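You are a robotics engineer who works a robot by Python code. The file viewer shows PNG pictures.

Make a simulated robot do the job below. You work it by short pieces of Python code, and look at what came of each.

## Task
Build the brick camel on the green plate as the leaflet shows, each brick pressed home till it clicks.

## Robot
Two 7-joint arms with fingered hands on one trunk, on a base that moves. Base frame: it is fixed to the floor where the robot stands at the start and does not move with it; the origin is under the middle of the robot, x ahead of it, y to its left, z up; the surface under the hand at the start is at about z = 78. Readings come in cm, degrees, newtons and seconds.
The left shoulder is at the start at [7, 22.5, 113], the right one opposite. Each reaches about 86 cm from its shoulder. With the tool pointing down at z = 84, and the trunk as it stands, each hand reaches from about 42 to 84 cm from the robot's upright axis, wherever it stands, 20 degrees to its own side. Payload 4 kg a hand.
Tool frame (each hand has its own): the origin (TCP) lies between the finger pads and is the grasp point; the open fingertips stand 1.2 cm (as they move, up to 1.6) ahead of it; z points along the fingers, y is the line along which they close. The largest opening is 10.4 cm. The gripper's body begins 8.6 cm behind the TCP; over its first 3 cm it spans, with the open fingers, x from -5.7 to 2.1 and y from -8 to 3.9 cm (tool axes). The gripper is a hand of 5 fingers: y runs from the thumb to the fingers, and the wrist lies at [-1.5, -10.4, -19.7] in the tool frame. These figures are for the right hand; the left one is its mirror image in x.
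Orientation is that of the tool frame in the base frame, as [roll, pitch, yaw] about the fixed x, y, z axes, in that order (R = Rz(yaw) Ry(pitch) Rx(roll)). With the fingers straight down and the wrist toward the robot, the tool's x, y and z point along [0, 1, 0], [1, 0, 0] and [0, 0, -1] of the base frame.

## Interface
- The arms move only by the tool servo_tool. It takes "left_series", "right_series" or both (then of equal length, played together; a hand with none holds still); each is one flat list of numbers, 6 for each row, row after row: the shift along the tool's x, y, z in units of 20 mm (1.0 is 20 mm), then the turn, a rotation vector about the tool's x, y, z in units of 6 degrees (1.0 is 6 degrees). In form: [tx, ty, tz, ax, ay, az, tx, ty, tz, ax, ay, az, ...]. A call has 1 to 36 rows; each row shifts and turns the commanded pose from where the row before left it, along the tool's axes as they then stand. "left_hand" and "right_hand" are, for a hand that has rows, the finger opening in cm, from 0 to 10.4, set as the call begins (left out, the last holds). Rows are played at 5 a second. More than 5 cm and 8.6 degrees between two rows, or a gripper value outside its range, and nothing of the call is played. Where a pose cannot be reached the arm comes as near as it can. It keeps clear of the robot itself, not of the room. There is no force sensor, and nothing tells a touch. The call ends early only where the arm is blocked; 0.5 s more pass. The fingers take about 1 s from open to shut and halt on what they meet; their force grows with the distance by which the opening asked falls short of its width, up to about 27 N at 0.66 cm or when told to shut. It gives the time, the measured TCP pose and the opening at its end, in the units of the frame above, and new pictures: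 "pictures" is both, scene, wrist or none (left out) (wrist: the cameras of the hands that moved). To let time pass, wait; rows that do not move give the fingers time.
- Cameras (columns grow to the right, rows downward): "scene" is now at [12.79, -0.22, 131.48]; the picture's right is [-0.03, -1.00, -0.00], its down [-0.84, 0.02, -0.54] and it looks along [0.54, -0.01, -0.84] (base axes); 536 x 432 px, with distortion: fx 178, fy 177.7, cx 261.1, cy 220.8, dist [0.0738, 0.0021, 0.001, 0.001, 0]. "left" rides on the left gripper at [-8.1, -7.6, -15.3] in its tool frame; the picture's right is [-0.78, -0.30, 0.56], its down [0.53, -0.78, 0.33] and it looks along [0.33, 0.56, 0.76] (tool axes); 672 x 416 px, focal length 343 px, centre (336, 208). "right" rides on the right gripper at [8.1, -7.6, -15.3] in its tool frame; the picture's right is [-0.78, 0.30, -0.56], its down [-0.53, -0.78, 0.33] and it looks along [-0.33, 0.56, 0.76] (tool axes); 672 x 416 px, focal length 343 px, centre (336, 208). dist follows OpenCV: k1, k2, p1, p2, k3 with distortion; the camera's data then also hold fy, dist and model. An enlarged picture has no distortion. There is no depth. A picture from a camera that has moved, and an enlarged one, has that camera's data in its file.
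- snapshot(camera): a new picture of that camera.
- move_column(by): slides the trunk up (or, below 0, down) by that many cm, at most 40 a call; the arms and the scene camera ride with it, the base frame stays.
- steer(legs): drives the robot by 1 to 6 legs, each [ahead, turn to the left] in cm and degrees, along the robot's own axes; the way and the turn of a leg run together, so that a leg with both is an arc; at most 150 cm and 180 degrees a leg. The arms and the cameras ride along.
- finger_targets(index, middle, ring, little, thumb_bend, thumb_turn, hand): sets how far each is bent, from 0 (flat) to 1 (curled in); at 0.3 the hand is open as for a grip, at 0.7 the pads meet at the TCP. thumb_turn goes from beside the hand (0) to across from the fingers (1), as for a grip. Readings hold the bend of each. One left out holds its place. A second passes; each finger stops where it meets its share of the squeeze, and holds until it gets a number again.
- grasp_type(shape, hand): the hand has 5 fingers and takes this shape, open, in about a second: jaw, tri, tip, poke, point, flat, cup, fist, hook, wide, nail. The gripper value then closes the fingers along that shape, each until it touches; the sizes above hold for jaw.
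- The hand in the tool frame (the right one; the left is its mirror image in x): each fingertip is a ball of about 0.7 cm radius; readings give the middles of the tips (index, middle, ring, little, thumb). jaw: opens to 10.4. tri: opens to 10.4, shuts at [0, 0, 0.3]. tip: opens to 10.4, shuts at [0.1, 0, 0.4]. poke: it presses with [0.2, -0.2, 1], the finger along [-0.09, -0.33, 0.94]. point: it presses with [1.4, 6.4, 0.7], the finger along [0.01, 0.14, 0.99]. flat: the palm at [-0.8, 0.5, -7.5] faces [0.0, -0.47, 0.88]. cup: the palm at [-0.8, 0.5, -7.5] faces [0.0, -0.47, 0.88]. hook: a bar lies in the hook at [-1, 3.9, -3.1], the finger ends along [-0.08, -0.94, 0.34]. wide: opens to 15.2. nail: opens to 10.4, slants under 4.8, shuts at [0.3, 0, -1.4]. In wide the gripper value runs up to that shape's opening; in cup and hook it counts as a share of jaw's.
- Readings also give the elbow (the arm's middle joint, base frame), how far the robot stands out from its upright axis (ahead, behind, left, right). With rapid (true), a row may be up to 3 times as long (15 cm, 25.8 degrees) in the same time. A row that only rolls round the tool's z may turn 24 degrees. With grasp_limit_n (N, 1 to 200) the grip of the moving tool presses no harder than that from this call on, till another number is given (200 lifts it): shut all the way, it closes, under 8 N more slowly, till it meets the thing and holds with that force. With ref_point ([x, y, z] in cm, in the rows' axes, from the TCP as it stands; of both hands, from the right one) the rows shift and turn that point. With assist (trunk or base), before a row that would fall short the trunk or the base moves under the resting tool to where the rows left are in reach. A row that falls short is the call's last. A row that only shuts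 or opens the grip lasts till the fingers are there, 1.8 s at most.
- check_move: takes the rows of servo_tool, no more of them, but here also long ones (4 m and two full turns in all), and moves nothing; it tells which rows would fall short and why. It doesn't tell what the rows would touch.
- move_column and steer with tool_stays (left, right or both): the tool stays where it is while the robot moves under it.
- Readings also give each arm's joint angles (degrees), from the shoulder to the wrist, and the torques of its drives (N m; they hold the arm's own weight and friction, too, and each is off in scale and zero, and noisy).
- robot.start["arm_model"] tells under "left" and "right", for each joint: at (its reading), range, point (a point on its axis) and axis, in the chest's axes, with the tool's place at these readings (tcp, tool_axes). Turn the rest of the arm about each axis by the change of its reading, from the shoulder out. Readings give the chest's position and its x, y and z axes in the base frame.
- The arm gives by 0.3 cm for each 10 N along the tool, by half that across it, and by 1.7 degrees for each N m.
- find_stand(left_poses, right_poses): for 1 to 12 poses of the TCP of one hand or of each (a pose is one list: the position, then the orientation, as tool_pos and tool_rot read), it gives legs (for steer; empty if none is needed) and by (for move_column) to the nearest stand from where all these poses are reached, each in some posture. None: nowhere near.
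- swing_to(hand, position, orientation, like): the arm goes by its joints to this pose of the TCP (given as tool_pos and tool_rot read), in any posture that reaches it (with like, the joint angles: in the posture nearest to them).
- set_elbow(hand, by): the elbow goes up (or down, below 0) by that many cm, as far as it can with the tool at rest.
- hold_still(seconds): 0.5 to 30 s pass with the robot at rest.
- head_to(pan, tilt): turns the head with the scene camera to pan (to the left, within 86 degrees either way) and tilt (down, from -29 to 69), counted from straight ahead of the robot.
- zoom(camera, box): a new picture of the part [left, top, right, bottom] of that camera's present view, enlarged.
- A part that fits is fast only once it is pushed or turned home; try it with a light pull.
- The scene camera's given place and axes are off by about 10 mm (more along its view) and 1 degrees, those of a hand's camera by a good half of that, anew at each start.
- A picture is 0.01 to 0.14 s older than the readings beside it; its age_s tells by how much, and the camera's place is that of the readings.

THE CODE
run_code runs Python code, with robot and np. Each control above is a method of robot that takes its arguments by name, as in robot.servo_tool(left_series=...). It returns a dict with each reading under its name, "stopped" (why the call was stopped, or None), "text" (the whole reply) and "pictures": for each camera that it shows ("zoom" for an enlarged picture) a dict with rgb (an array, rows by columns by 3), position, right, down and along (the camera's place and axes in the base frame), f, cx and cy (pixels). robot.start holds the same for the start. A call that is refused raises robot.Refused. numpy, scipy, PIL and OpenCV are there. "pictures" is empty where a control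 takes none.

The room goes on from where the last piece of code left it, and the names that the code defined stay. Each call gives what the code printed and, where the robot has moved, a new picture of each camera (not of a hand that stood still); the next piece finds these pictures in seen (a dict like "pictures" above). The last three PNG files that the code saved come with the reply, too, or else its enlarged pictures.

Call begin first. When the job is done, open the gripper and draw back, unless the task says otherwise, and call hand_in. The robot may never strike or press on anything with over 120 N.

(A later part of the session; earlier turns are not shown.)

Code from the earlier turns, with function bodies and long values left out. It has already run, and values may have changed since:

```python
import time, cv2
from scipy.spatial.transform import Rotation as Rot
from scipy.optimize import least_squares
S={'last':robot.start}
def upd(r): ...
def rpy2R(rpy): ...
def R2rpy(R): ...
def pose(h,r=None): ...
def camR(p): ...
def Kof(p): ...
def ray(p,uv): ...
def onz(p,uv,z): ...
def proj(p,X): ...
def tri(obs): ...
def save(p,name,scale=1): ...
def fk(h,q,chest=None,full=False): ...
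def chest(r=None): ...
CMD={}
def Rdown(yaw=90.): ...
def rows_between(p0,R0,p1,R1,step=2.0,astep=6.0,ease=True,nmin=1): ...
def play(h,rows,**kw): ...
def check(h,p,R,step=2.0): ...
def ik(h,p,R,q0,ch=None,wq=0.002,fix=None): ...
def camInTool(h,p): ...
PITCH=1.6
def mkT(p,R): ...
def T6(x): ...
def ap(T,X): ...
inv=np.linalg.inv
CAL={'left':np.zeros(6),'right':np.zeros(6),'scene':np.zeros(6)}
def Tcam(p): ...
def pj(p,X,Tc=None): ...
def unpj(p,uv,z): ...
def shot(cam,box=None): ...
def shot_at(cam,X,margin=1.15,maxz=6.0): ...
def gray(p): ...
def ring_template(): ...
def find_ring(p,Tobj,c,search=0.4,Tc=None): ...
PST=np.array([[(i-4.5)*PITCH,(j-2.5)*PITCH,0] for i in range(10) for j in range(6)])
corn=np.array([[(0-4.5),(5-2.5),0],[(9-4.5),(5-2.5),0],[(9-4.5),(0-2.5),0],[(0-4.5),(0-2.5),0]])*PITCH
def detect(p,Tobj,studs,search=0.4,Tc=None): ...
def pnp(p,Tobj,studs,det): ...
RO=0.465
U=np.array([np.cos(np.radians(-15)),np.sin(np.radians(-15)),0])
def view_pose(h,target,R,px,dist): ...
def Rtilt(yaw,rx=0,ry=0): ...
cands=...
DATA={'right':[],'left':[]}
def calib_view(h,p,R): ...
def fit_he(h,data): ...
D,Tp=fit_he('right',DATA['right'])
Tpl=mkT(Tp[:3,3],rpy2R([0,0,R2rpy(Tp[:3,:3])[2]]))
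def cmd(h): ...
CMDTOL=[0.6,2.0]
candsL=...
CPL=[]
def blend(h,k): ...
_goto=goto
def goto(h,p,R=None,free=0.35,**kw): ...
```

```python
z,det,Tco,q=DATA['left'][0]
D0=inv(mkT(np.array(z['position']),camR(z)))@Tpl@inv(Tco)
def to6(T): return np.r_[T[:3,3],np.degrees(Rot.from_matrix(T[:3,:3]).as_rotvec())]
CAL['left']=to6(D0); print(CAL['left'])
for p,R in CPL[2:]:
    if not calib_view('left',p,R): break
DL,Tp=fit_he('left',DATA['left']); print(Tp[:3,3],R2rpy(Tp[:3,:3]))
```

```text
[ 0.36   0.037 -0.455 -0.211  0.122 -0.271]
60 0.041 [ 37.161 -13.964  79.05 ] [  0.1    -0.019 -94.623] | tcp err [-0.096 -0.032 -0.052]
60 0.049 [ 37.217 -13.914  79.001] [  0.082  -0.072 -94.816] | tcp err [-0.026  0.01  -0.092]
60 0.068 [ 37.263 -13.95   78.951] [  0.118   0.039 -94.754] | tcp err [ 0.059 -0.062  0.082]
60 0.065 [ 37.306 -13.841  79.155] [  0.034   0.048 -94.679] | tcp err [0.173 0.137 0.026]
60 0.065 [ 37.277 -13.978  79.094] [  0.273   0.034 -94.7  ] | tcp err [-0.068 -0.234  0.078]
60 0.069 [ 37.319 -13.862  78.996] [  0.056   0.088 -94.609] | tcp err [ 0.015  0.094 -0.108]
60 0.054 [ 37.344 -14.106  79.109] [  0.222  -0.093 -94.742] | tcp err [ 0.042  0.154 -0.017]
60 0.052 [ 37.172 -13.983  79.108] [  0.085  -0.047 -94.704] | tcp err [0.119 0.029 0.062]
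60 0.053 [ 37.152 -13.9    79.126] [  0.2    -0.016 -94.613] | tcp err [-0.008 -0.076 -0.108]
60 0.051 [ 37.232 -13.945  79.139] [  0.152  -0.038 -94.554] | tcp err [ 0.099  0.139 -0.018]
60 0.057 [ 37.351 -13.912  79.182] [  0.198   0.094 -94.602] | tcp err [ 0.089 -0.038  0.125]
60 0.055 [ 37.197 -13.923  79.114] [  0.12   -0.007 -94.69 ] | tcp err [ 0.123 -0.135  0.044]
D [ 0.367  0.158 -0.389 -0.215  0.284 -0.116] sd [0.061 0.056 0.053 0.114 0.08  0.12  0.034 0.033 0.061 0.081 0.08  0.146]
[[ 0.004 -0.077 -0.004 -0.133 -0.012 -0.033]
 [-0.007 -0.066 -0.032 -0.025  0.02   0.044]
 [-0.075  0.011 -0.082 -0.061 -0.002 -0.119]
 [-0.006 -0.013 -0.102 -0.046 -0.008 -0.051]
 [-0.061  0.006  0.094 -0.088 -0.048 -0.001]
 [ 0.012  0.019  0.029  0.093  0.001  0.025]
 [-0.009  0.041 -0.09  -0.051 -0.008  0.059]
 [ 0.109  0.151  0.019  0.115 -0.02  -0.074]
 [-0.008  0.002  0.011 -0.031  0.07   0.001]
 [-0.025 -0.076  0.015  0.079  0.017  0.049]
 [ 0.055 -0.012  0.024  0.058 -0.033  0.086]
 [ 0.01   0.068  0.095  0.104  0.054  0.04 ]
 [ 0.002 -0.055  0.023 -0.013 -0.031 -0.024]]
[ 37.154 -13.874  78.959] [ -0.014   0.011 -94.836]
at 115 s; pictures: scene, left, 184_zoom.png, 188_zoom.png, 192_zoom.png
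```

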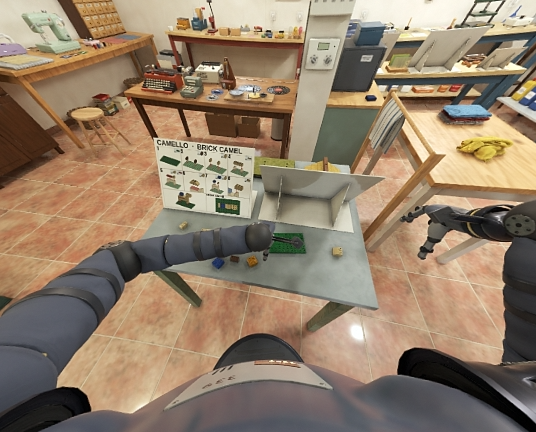

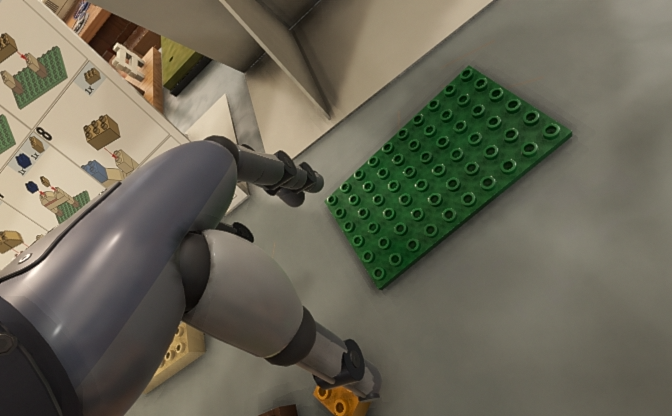

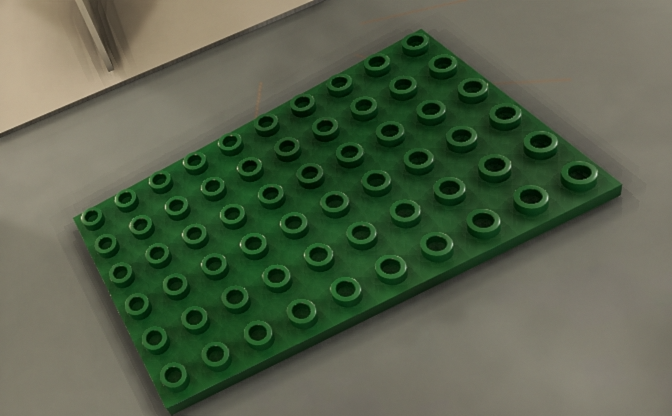

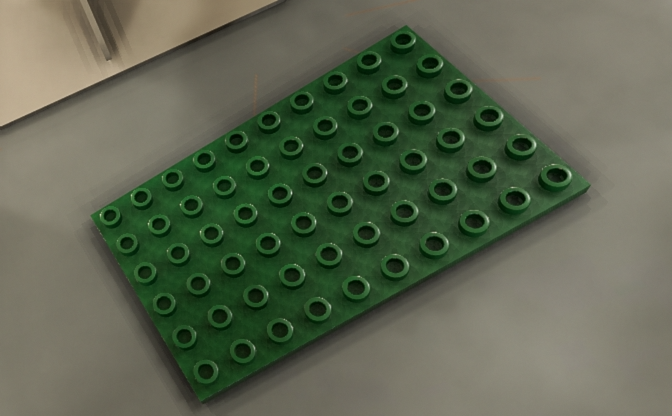

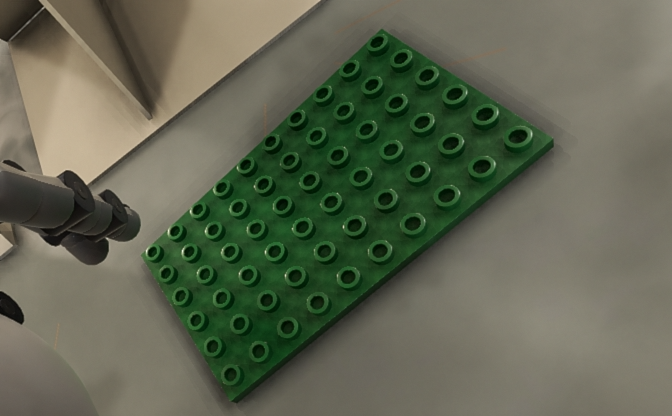

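```python
def f(x):
    out=[];Tp=mkT(x[12:15],rpy2R([0,0,x[15]]))
    for h,D in (('right',T6(x[:6])),('left',T6(x[6:12]))):
        for z,det,Tco,q in DATA[h]:
            E=inv(Tp)@mkT(np.array(z['position']),camR(z))@D@Tco
            out.append(np.r_[E[:3,3],np.degrees(Rot.from_matrix(E[:3,:3]).as_rotvec())*0.8])
    return np.concatenate(out)
s=least_squares(f,np.r_[np.zeros(12),37,-14,79,-94.7]); print(s.x,s.fun.std())
CAL['right']=s.x[:6];CAL['left']=s.x[6:12];Tpl=mkT(s.x[12:15],rpy2R([0,0,s.x[15]]))
z,det,Tco,q=DATA['left'][-3]
Tobj=Tcam(z)@Tco
im=cv2.resize(z['rgb'],None,fx=1,fy=1)
for hh in [0,-0.4,-0.45,-0.5,-1.0,-1.05,-1.1]:
    print(hh,pj(z,ap(Tobj,[[8,-4.8,hh],[-8,-4.8,hh]])).ravel())
save(np.hstack([z['rgb'][150:220,560:640],z['rgb'][345:415,165:245]]),'corners.png',8)
goto('left',[31,8,92],Rdown(85))
r=goto('left',[33,22,92],Rdown(90),pictures='wrist')
```

```text
[ -0.583   0.052  -0.375  -0.179   0.061   0.623   0.366   0.109  -0.421  -0.259   0.25   -0.199  37.169 -13.903  79.005 -94.739] 0.05083087429260142
0 [625.237 175.864 161.649 404.541]
-0.4 [624.189 183.354 165.06  409.214]
-0.45 [624.059 184.279 165.482 409.792]
-0.5 [623.93  185.202 165.903 410.368]
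-1.0 [622.656 194.303 170.057 416.06 ]
-1.05 [622.531 195.201 170.468 416.622]
-1.1 [622.405 196.096 170.877 417.183]
left at [30.93  8.09 92.04] [179.7   0.2  85. ] err [-0.07  0.09  0.04] 0.36 deg w 10.21 q [55.9, 37.7, -77.9, 127.8, 26.3, -90.5, 77.3]
left at [32.93 21.92 91.99] [-179.9    0.2   89.8] err [-0.07 -0.08 -0.01] 0.30 deg w 10.21 q [53.2, 61.9, -72.5, 128.5, 33.1, -73.2, 69.8]
at 119 s; pictures: scene, left, corners.png
```

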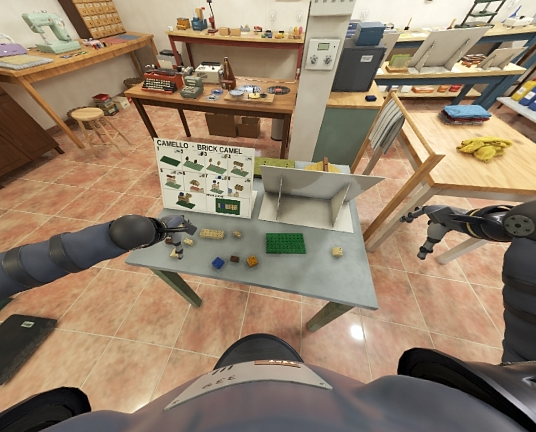

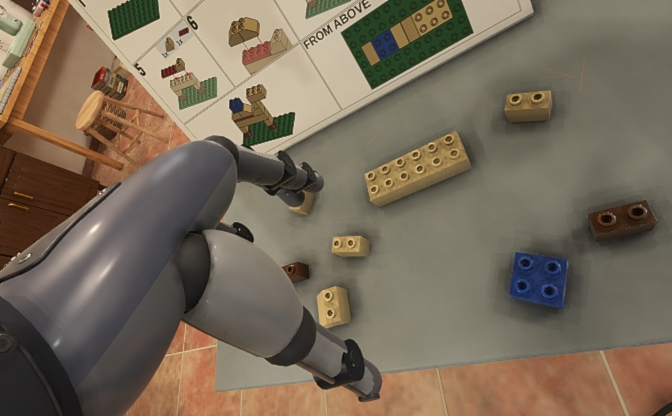

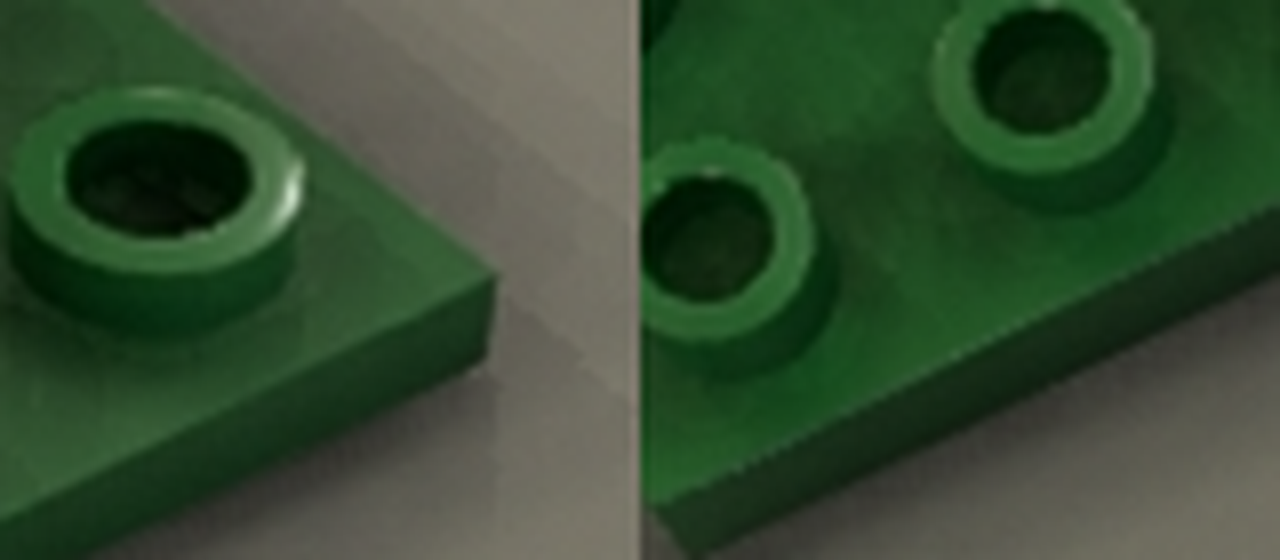

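```python
ZT=77.96; SH=0.45; BH=1.92
r=goto('left',[36,30,100],Rtilt(95,-20,0),pictures='wrist')
pL=shot('left')
```

```text
left at [35.81 30.01 99.88] [159.8  -0.1  94.9] err [-0.19  0.01 -0.12] 0.25 deg w 10.21 q [50.4, 78.5, -66.7, 135.2, 17.8, -62.7, 78.3]
at 121 s; pictures: scene, left
```

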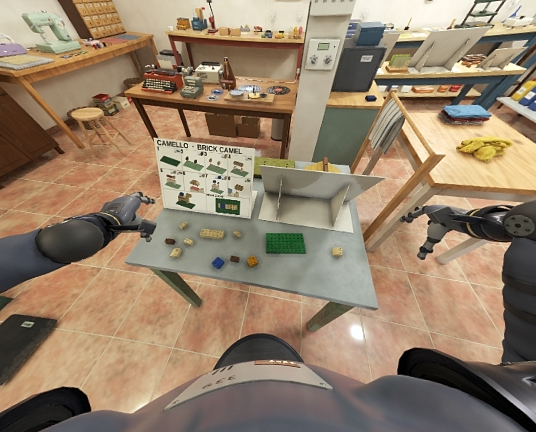

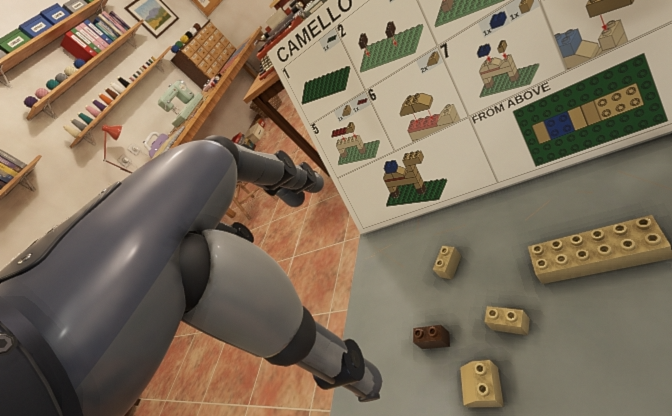

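```python
a=shot('left',[335,5,447,75]); b=shot('left',[320,85,470,178]); c=shot('left',[360,140,480,214]); d=shot('left',[490,50,672,170])
save(np.vstack([np.hstack([a['rgb'],b['rgb']]),np.hstack([c['rgb'],d['rgb']])]),'leaf.png')
pB=shot('left',[400,200,672,416]); save(pB,'bricks.png',1.5)
```

```text
at 121 s; pictures: leaf.png, bricks.png
```

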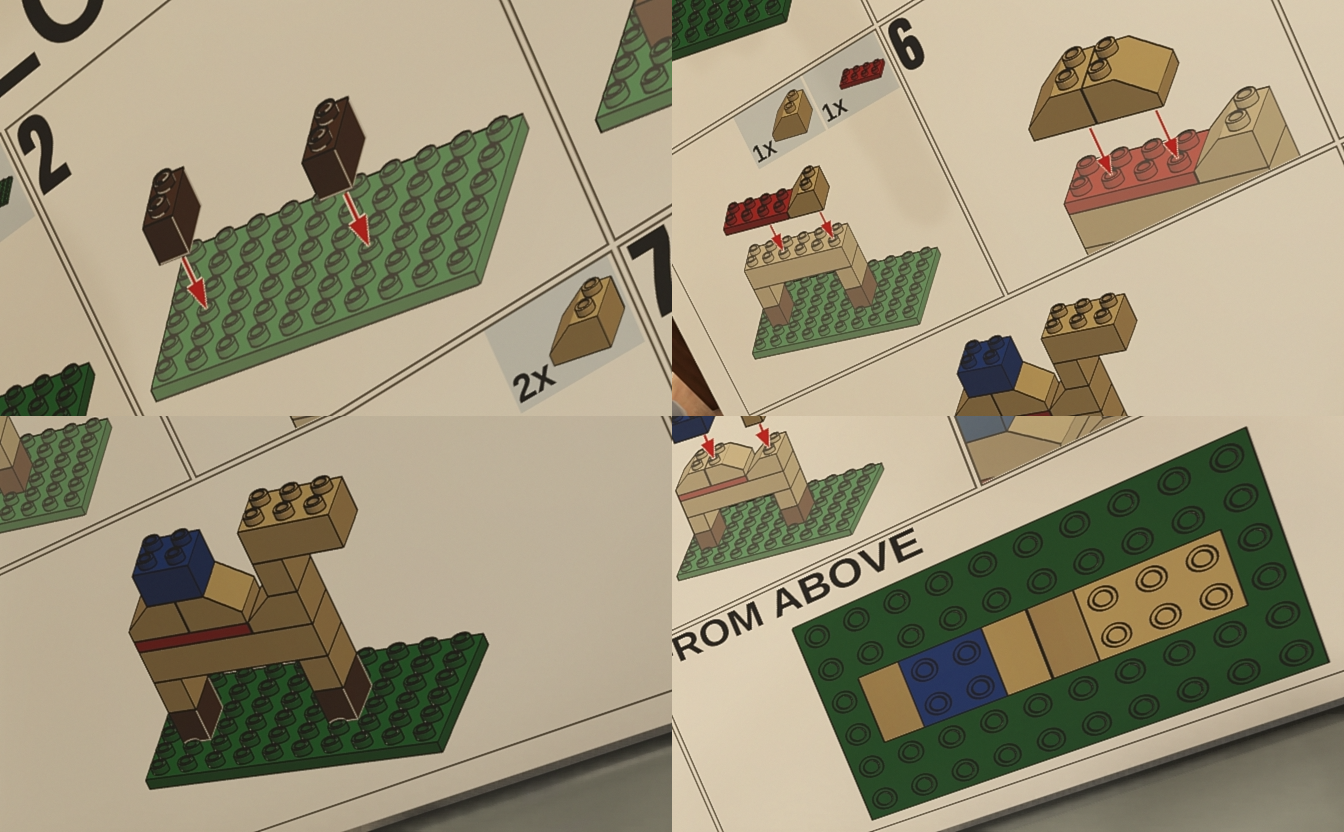

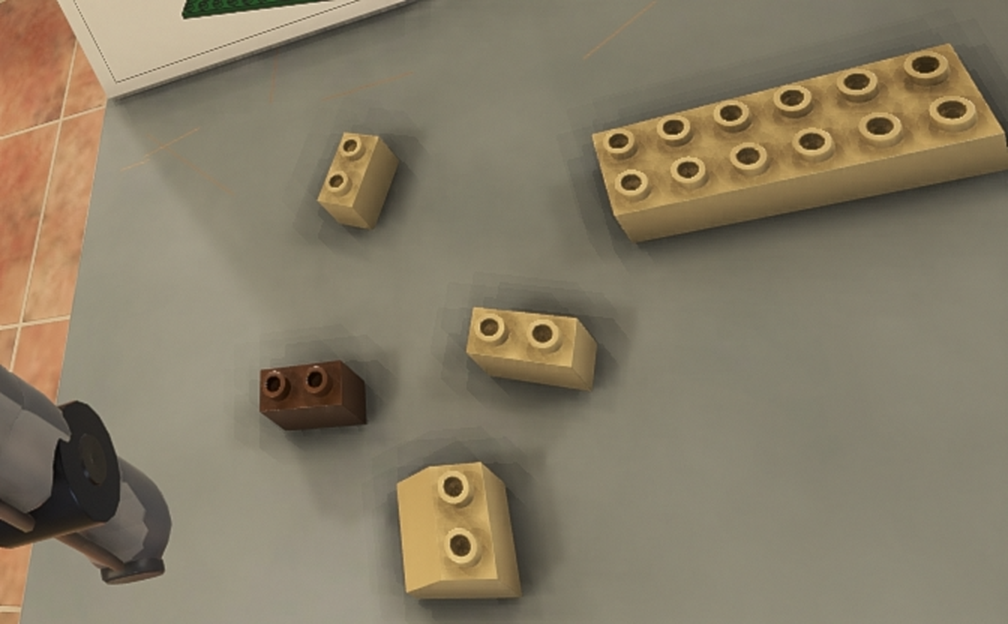

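```python
GAP=0.02
def prism(prof,hy,studs):
    n=len(prof); Vv=[(x,-hy,z) for x,z in prof]+[(x,hy,z) for x,z in prof]; Vv=np.array(Vv,float)
    faces=[list(range(n)),list(range(n,2*n))]+[[i,(i+1)%n,n+(i+1)%n,n+i] for i in range(n)]
    cen=Vv.mean(0); N=[]
    for fc in faces:
        nn=np.cross(Vv[fc[1]]-Vv[fc[0]],Vv[fc[2]]-Vv[fc[0]]); nn/=np.linalg.norm(nn)
        if nn@(Vv[fc[0]]-cen)<0: nn=-nn
        N.append(nn)
    E={}
    for k,fc in enumerate(faces):
        for a,b in zip(fc,fc[1:]+fc[:1]): E.setdefault((min(a,b),max(a,b)),[]).append(k)
    return dict(V=Vv,F=faces,N=np.array(N),E=E,studs=np.array(studs,float),h=Vv[:,2].max())
def boxm(nx,h=BH):
    hx=nx*PITCH/2-GAP
    return prism([(-hx,0),(hx,0),(hx,h),(-hx,h)],PITCH-GAP,[((i-(nx-1)/2)*PITCH,y,h+SH) for i in range(nx) for y in(-.8,.8)])
def slopem(h0):
    hx=PITCH-GAP
    return prism([(-hx,0),(hx,0),(hx,BH),(0,BH),(-hx,h0)],hx,[(.8,y,BH+SH) for y in(-.8,.8)])
MOD={'1x2':boxm(1),'2x2':boxm(2),'2x3':boxm(3),'2x6':boxm(6),'p2x4':boxm(4,0.96),'slope':slopem(0.55)}
def vis_edges(m,T,cpos,thr=0.08):
    c=ap(inv(T),cpos)[0]; vis=[]
    for fc,nn in zip(m['F'],m['N']):
        d=c-m['V'][fc].mean(0); vis.append(nn@d/np.linalg.norm(d))
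    return [(a,b) for (a,b),fs in m['E'].items() if max(vis[k] for k in fs)>thr]
def draw(p,items,scale=1.0,pts=None):
    im=cv2.resize(p['rgb'],None,fx=scale,fy=scale,interpolation=cv2.INTER_CUBIC).copy(); Tc=Tcam(p)
    S_=lambda uv:np.round(((uv+0.5)*scale-0.5)*16).astype(np.int32)
    for it in items:
        kind,T=it[:2]; col=it[2] if len(it)>2 else (0,255,255); m=MOD[kind]
        for a,b in vis_edges(m,T,Tc[:3,3],0):
            cv2.polylines(im,[S_(pj(p,ap(T,m['V'][[a,b]]),Tc))],False,col,1,cv2.LINE_AA,4)
        th=np.linspace(0,2*np.pi,24)
        for c in m['studs']:
            cv2.polylines(im,[S_(pj(p,ap(T,c+np.c_[RO*np.cos(th),RO*np.sin(th),0*th]),Tc))],True,col,1,cv2.LINE_AA,4)
    if pts is not None:
        for u in pts: cv2.circle(im,tuple(int(v) for v in S_(np.array(u))),20,(255,0,255),-1,cv2.LINE_AA,4)
    return im
def feat(p):
    if '_f' not in p: p['_f']=cv2.GaussianBlur(np.sqrt(p['rgb'].astype(np.float32)+4),(0,0),0.8)
    return p['_f']
def hue_ok(col,color):
    r_,g_,b_=[col[...,i]**2 for i in range(3)]
    if color=='tan': return (r_>b_*1.45)&(g_>b_*1.2)&(r_>g_*1.05)&(r_>45)
    if color=='brown': return (r_>g_*1.3)&(r_>b_*1.5)
    if color=='red': return (r_>g_*1.9)&(r_>b_*1.9)
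    if color=='blue': return (b_>r_*1.5)&(b_>g_*1.2)
    return r_>-1
def samp(img,uv):
    sh=uv.shape[:-1]; u=uv.reshape(-1,sh[-1],2).astype(np.float32)
    return cv2.remap(img,u[...,0],u[...,1],cv2.INTER_LINEAR,borderMode=cv2.BORDER_REPLICATE)
def edge_meas(p,m,T,color,rng_cm,skip_bottom=False):
    Tc=Tcam(p); F=feat(p); Hh,W=F.shape[:2]; out=[]
    pxcm=p['f']/np.linalg.norm(T[:3,3]-Tc[:3,3]); rp=max(3,int(rng_cm*pxcm)); ts=np.arange(-rp-2,rp+2.01,0.5)
    cen=pj(p,ap(T,m['V'].mean(0)),Tc)[0]
    for a,b in vis_edges(m,T,Tc[:3,3]):
        A,B=m['V'][a],m['V'][b]; L=np.linalg.norm(B-A)
        if skip_bottom and A[2]==0 and B[2]==0: continue
        n=max(2,int(L/0.2)); s=(np.arange(n)+0.5)/n; s=0.1/L+s*(1-0.2/L); X=A+s[:,None]*(B-A)
        uv=pj(p,ap(T,X),Tc); t=uv[-1]-uv[0]
        if np.linalg.norm(t)<4: continue
        t/=np.linalg.norm(t); nn=np.array([-t[1],t[0]])
        pr=sum(samp(F,uv[:,None,:]+ts[None,:,None]*nn+k*t) for k in(-2,-1,0,1,2))/5
        g=np.linalg.norm(pr[:,4:]-pr[:,:-4],axis=2); tt=ts[2:-2]
        for i in range(n):
            if not(3<uv[i,0]<W-3 and 3<uv[i,1]<Hh-3): continue
            gw=g[i]*np.exp(-0.5*(tt/(rp*0.9))**2); k=gw.argmax()
            while 0<k<len(tt)-1 and g[i,k+1]>g[i,k]: k+=1
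            while 0<k<len(tt)-1 and g[i,k-1]>g[i,k]: k-=1
            if k in(0,len(tt)-1) or g[i,k]<0.35: continue
            c0=pr[i,max(0,k+2-6)];c1=pr[i,min(len(ts)-1,k+2+6)]
            ok0,ok1=hue_ok(c0,color),hue_ok(c1,color)
            if not(ok0 or ok1): continue
            d=tt[k]+0.5*(g[i,k-1]-g[i,k+1])/(2*(g[i,k-1]-2*g[i,k]+g[i,k+1])-1e-9)
            out.append((X[i],uv[i]+d*nn,nn,pxcm))
    return out
def fit_brick(pics,kind,T,color,mode='6d',rngs=(0.3,0.15,0.08,0.06),prior=None,skip_bottom=False,verbose=True,ring_search=None,rthr=0.2):
    m=MOD[kind]; T0=T.copy(); mid=mkT([0,0,m['h']*0.7],np.eye(3))
    for it,rg in enumerate(rngs):
        ms=[]
        for p in pics:
            Tc=Tcam(p); pxcm=p['f']/np.linalg.norm(T[:3,3]-Tc[:3,3])
            rs=ring_search if (ring_search and it==0) else max(0.1,rg*1.5)
            dets=[d for d in detect(p,T,m['studs'],rs,Tc) if d[2]>rthr]
            em=edge_meas(p,m,T,color,rg,skip_bottom) if not(ring_search and it==0) else []
            ms.append((p,Tc,pxcm,dets,em))
        def par(x):
            if mode=='6d': return T@mid@T6(x)@inv(mid)
            if mode=='4d': return T@T6([x[0],x[1],x[2],0,0,x[3]])
            return T@T6([x[0],x[1],0,0,0,x[2]])
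        def f(x,split=False):
            Tn=par(x); o1=[];o2=[]
            for p,Tc,pxcm,dets,em in ms:
                if dets: o1.append(((pj(p,ap(Tn,m['studs'][[d[0] for d in dets]]),Tc)-np.array([d[1] for d in dets]))/pxcm*4).ravel())
                if em: o2.append(((pj(p,ap(Tn,np.array([e[0] for e in em])),Tc)-np.array([e[1] for e in em]))*np.array([e[2] for e in em])).sum(1)/pxcm)
            if split: return (np.concatenate(o1)/4 if o1 else np.zeros(0)),(np.concatenate(o2) if o2 else np.zeros(0))
            e=to6(inv(T0@mid)@Tn@mid)
            return np.concatenate(o1+o2+[e*np.array([.01,.01,.01,.001,.001,.001])*(prior or 1)])
        s=least_squares(f,np.zeros({'6d':6,'4d':4,'3d':3}[mode]),loss='soft_l1' if it<1 else 'cauchy',f_scale=max(0.015,rg/5),x_scale=[1,1,1,20,20,20][:6] if mode=='6d' else 1.0)
        r1,r2=f(s.x,True); T=par(s.x)
    info=dict(rings=[len(q[3]) for q in ms],ring_mm=round(float(np.median(np.abs(r1)))*10,3) if len(r1) else None,edges=[len(q[4]) for q in ms],edge_mm=round(float(np.median(np.abs(r2)))*10,3) if len(r2) else None,inl=round(float(np.mean(np.abs(r2)<0.03)),2) if len(r2) else None)
    if verbose: print(kind,color,T[:3,3],R2rpy(T[:3,:3]),info)
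    FIT['ms']=ms; FIT['info']=info
    return T
FIT={}
def flat(x,y,yaw,z=None): return mkT([x,y,ZT if z is None else z],rpy2R([0,0,yaw]))
def from_studs(p,kind,uvs,idx,z=None):
    m=MOD[kind]; z=ZT if z is None else z
    X=unpj(p,uvs,z+m['studs'][0,2]); A=m['studs'][idx]
    d=X[1]-X[0]; a=A[1]-A[0]; yaw=np.degrees(np.arctan2(d[1],d[0])-np.arctan2(a[1],a[0]))
    R=rpy2R([0,0,yaw]); c=X.mean(0)-R@A.mean(0); print('len',np.linalg.norm(d).round(2),np.linalg.norm(a).round(2))
    return flat(c[0],c[1],yaw,z)
B={}
k=1/1.5
B['tanA']=['1x2','tan',from_studs(pB,'1x2',np.array([[337,181],[351,146]])*k,[0,1])]
B['tanB']=['1x2','tan',from_studs(pB,'1x2',np.array([[489,327],[542,333]])*k,[0,1])]
B['brnA']=['1x2','brown',from_studs(pB,'1x2',np.array([[274,384],[316,379]])*k,[0,1])]
B['slpA']=['slope','tan',from_studs(pB,'slope',np.array([[461,545],[454,487]])*k,[0,1])]
B['body']=['2x6','tan',from_studs(pB,'2x6',np.array([[631,183],[926,65]])*k,[0,11])]
for n,b in B.items(): b[2]=fit_brick([pB],b[0],b[2],b[1],'3d')
T=fit_brick([pB],'2x6',B['body'][2],'tan','6d')
save(draw(pB,[(b[0],b[2]) for b in B.values()],2),'fit.png')
```

```text
len 1.58 1.6
len 1.59 1.6
len 1.61 1.6
len 1.58 1.6
len 8.15 8.16
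1x2 tan [49.02  29.403 77.96 ] [   0.       0.    -126.852] {'rings': [2], 'ring_mm': 0.209, 'edges': [92], 'edge_mm': 0.129, 'inl': 0.7}
1x2 tan [40.288 25.871 77.96 ] [  0.      0.    150.946] {'rings': [2], 'ring_mm': 0.14, 'edges': [89], 'edge_mm': 0.162, 'inl': 0.81}
1x2 brown [41.249 33.439 77.96 ] [  0.      0.    165.603] {'rings': [2], 'ring_mm': 0.019, 'edges': [88], 'edge_mm': 0.24, 'inl': 0.62}
slope tan [35.824 30.252 77.96 ] [   0.       0.    -102.197] {'rings': [2], 'ring_mm': 0.336, 'edges': [111], 'edge_mm': 0.127, 'inl': 0.63}
2x6 tan [43.52  16.774 77.96 ] [   0.       0.    -101.463] {'rings': [12], 'ring_mm': 0.058, 'edges': [180], 'edge_mm': 0.171, 'inl': 0.68}
2x6 tan [43.576 16.761 77.934] [   1.086   -0.068 -101.558] {'rings': [12], 'ring_mm': 0.025, 'edges': [180], 'edge_mm': 0.115, 'inl': 0.93}
at 121 s; pictures: fit.png
```

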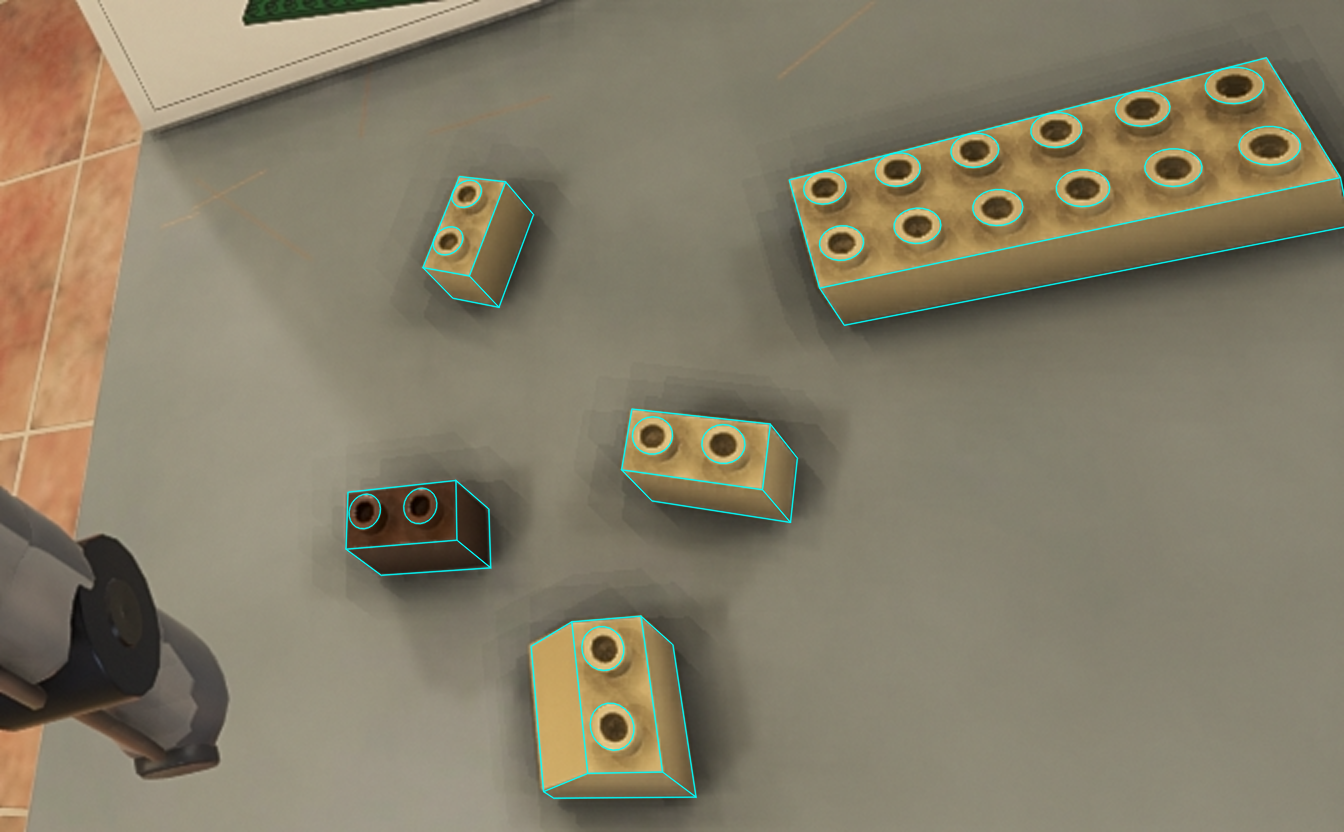

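```python
r=goto('left',[32,18,95],Rdown(85))
r=goto('left',[31.3,7,88],Rdown(80),w=4.0,extra=3)
p=shot('left')
print(pj(p,[[30.2,12.9,80.3],[31.2,6.8,80.3],[29.8,0.25,80.3],[42.5,6.06,80.3]]))
pB=shot('left',[300,100,672,416]); save(pB,'b.png',1.5)
```

```text
left at [31.98 18.21 95.05] [179.8   0.1  85.4] err [-0.02  0.21  0.05] 0.46 deg w 10.21 q [58.0, 57.6, -72.6, 132.2, 36.4, -79.0, 69.1]
left at [31.2   6.9  87.84] [180.    0.   79.8] err [-0.1  -0.1  -0.16] 0.20 deg w 4.01 q [52.6, 36.8, -80.8, 122.4, 22.4, -82.2, 73.2]
[[330.493 349.9  ]
 [385.268 289.181]
 [472.025 245.961]
 [327.317 182.6  ]]
at 125 s; pictures: scene, left, b.png
```

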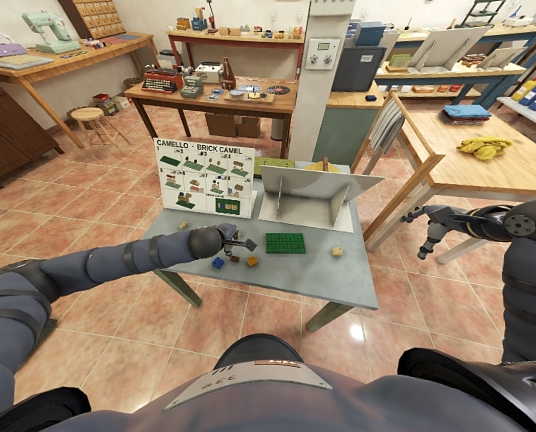

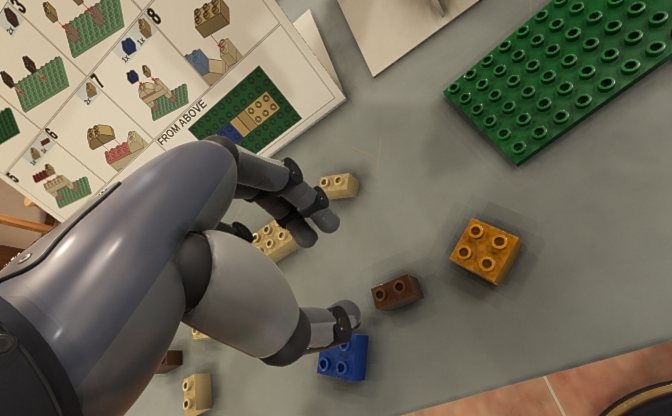

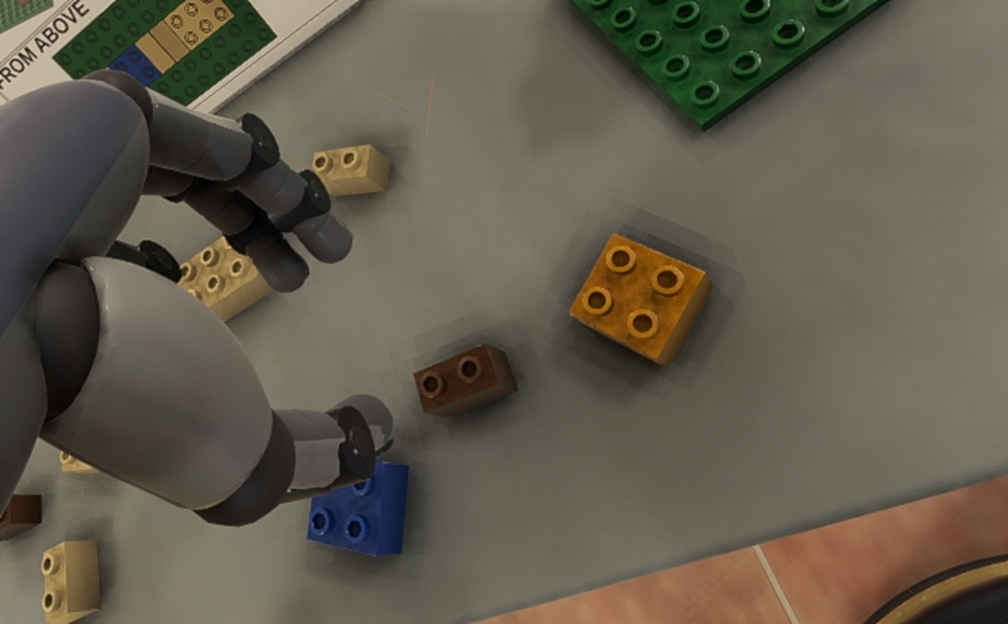

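```python
B['brnB']=['1x2','brown',from_studs(pB,'1x2',np.array([[431,384],[470,369]])*k,[0,1])]
B['tanC']=['1x2','tan',from_studs(pB,'1x2',np.array([[321,162],[350,159]])*k,[0,1])]
B['blue']=['2x2','blue',from_studs(pB,'2x2',np.array([[321,522],[356,528]])*k,[0,2])]
B['orng']=['2x2','tan',from_studs(pB,'2x2',np.array([[597,300],[643,323]])*k,[0,2])]
for n in ['brnB','tanC','blue','orng']:
    b=B[n]; b[2]=fit_brick([pB],b[0],b[2],b[1],'3d')
def yaw_of(T): return np.degrees(np.arctan2(T[1,0],T[0,0]))
def wrap(a): return (a+180)%360-180
def G(yaw,dx=0,dy=0,dz=1.8): return mkT([dx,dy,dz],Rdown(yaw))
def gotoT(h,T,dz=0,**kw): return goto(h,T[:3,3]+[0,0,dz],T[:3,:3],**kw)
def look_brick(h,name,mode='3d',margin=1.5,show=True,**kw):
    b=B[name]; m=MOD[b[0]]
    z=shot_at(h,ap(b[2],np.vstack([m['V'],m['studs']])),margin)
    b[2]=fit_brick([z],b[0],b[2],b[1],mode,**kw)
    if show: save(draw(z,[(b[0],b[2])]),f'look_{name}.png')
    return z
print(yaw_of(B['brnB'][2]))
if abs(wrap(yaw_of(B['brnB'][2])))>90: B['brnB'][2]=B['brnB'][2]@T6([0,0,0,0,0,180])
Tg=B['brnB'][2]@G(90); print(Tg[:3,3],R2rpy(Tg[:3,:3]))
gotoT('left',Tg,2.5,w=3.4,extra=2)
z=look_brick('left','brnB',margin=2.2)
print(S['last']['left_fingertips'])
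```

```text
len 1.61 1.6
len 1.63 1.6
len 1.56 1.6
len 1.6 1.6
1x2 brown [30.952  6.612 77.96 ] [  0.      0.    163.161] {'rings': [2], 'ring_mm': 0.053, 'edges': [58], 'edge_mm': 0.249, 'inl': 0.53}
1x2 tan [42.414  5.707 77.96 ] [  0.      0.    139.394] {'rings': [2], 'ring_mm': 0.106, 'edges': [85], 'edge_mm': 0.228, 'inl': 0.59}
2x2 blue [29.914 12.875 77.96 ] [   0.       0.    -130.199] {'rings': [3], 'ring_mm': 0.447, 'edges': [66], 'edge_mm': 0.16, 'inl': 0.77}
2x2 tan [29.439 -0.115 77.96 ] [   0.      0.   -157.36] {'rings': [4], 'ring_mm': 0.133, 'edges': [93], 'edge_mm': 0.262, 'inl': 0.59}
163.16109394298851
[30.952  6.612 79.76 ] [-180.       0.      73.161]
left at [30.99  6.65 82.28] [-179.8   -0.1   73.4] err [0.038 0.038 0.02 ] 0.33 deg w 3.27 q [49.3, 37.5, -85.4, 116.7, 17.8, -71.0, 69.7]
1x2 brown [30.93   7.018 77.96 ] [  0.      0.    -16.671] {'rings': [2], 'ring_mm': 0.29, 'edges': [71], 'edge_mm': 0.138, 'inl': 0.73}
[[-0.89, 2.44, 0.37], [0.85, 2.32, 0.54], [2.52, -0.64, -5.51], [3.6, -0.8, -6.23], [0.03, -2.44, 0.33]]
at 126 s; pictures: scene, left, look_brnB.png
```

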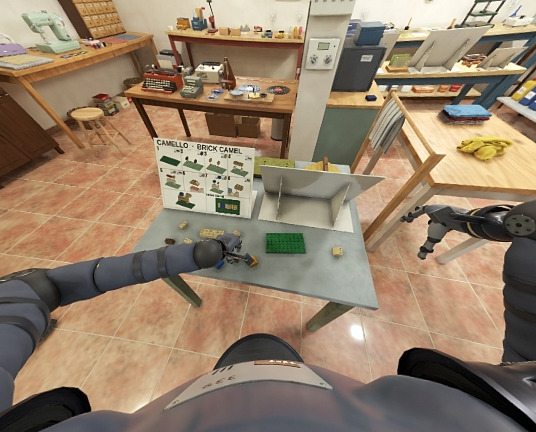

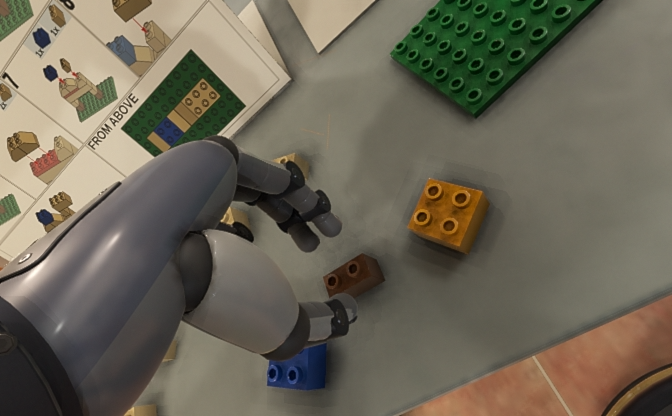

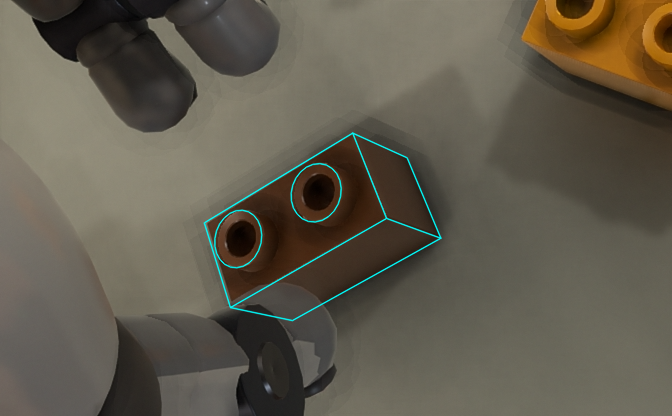

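```python
def plate_in(p,search=0.6,T0=None,studs=None,verbose=True):
    T=Tpl if T0 is None else T0; studs=PST if studs is None else studs
    for s in [search,0.15]:
        det=[d for d in detect(p,T,studs,s) if d[2]>0.35]
        if len(det)<4: print('plate: too few',len(det)); return None
        T,res=pnp(p,T,studs,det)
    good=np.linalg.norm(res,axis=1)<0.8; det=[d for d,g in zip(det,good) if g]; T,res=pnp(p,T,studs,det)
    if verbose: print('plate',len(det),res.std().round(3),T[:3,3],R2rpy(T[:3,:3]))
    return T
plate_in(pB); print(pB['position'],pB['tools']['left'][:3,3],pB['age_s'])
print(z['position'],z['tools']['left'][:3,3],z['age_s'])
for i in range(2):
    upd(robot.hold_still(seconds=0.5)); print(pose('left')[0])
    p=shot('left',[300,0,672,230]); plate_in(p)
    z=look_brick('left','brnB',margin=2.2); print(z['position'])
T=fit_brick([pB],'1x2',B['brnB'][2],'brown','3d')
save(draw(pB,[('1x2',T),('2x2',B['orng'][2])],2),'fit.png')
```

```text
plate 8 0.027 [ 37.216 -14.147  78.978] [  0.007  -0.254 -94.711]
[ 22.42   0.12 103.03] [31.2   6.9  87.84] 0.034
[21.3   1.12 97.48] [30.99  6.65 82.28] 0.039
[30.98  6.66 82.3 ]
plate 23 0.048 [ 37.118 -13.793  78.945] [ -0.024   0.064 -94.744]
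1x2 brown [30.937  7.017 77.96 ] [  0.      0.    -16.648] {'rings': [2], 'ring_mm': 0.302, 'edges': [70], 'edge_mm': 0.13, 'inl': 0.74}
[21.3   1.13 97.51]
[30.98  6.67 82.3 ]
plate 23 0.054 [ 37.122 -13.802  78.933] [  0.009   0.043 -94.743]
1x2 brown [30.933  7.01  77.96 ] [  0.    0.  -16.6] {'rings': [2], 'ring_mm': 0.3, 'edges': [71], 'edge_mm': 0.116, 'inl': 0.75}
[21.3   1.13 97.5 ]
1x2 brown [30.952  6.612 77.96 ] [  0.      0.    -16.844] {'rings': [2], 'ring_mm': 0.052, 'edges': [58], 'edge_mm': 0.251, 'inl': 0.53}
at 127 s; pictures: scene, look_brnB.png, fit.png
```

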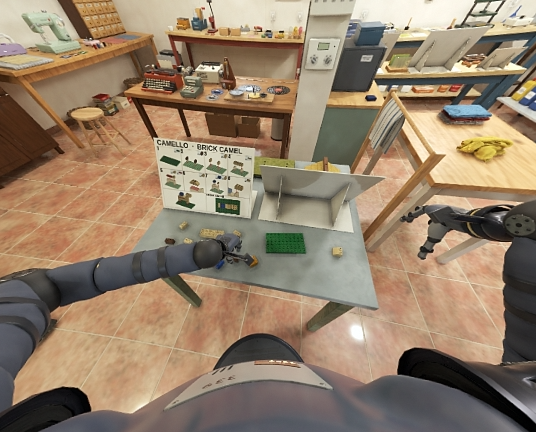

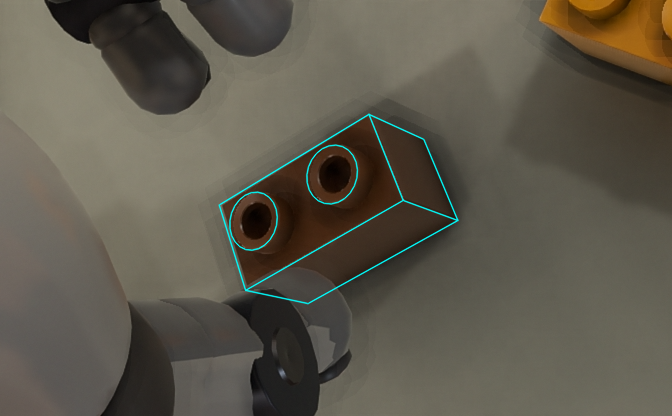

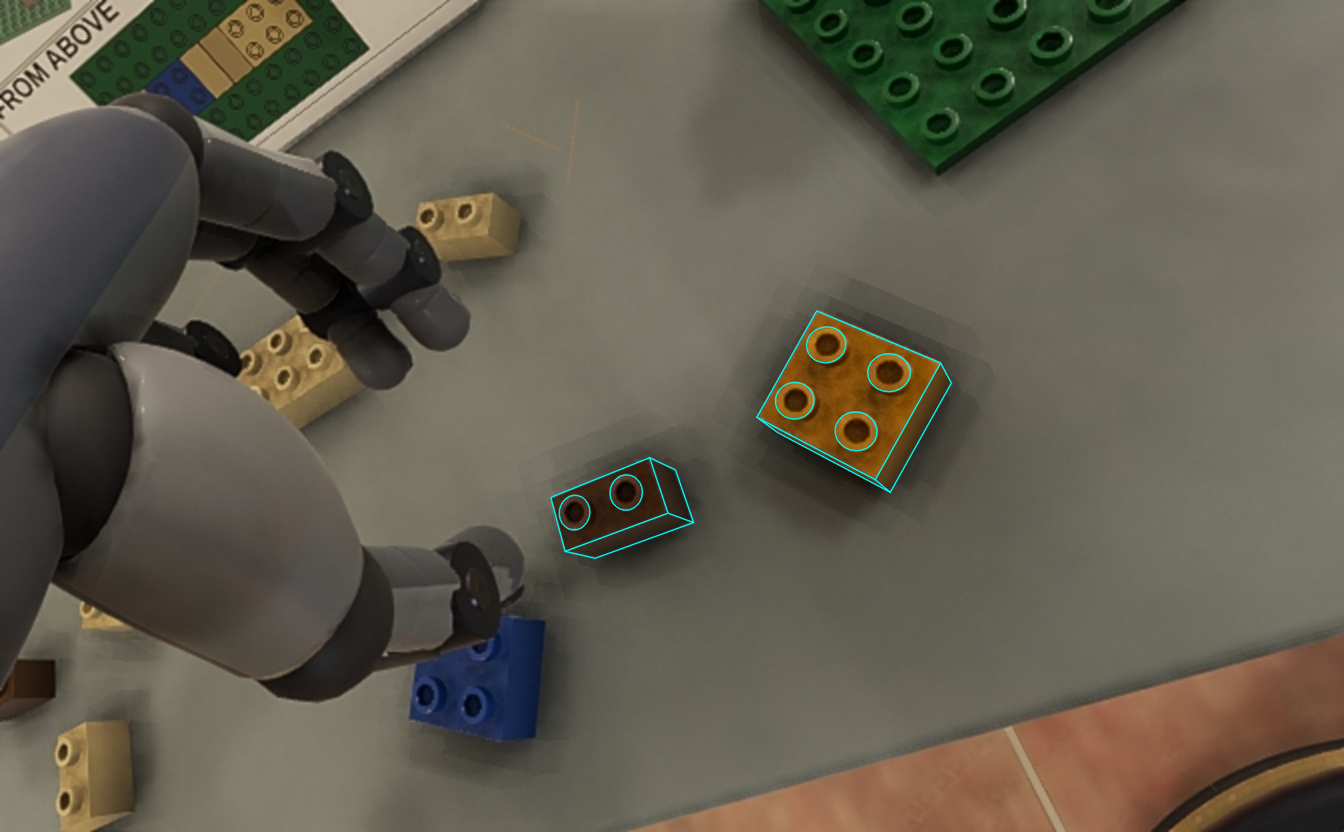

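```python
z=shot_at('left',ap(B['brnB'][2],MOD['1x2']['V']),1.2)
def enh(a,g=0.6,gain=1.6): return np.clip(255*(a/255.*gain)**g,0,255).astype(np.uint8)
save(enh(z['rgb']),'e.png',1.6)
r=upd(robot.head_to(pan=8,tilt=54))
s=shot_at('scene',[[31,7,78],[31,7,86],[31,12,82],[31,2,82]],1.2); save(enh(s['rgb'],0.8,1.2),'s.png',1.5)
```

```text
at 128 s; pictures: scene, e.png, s.png
```

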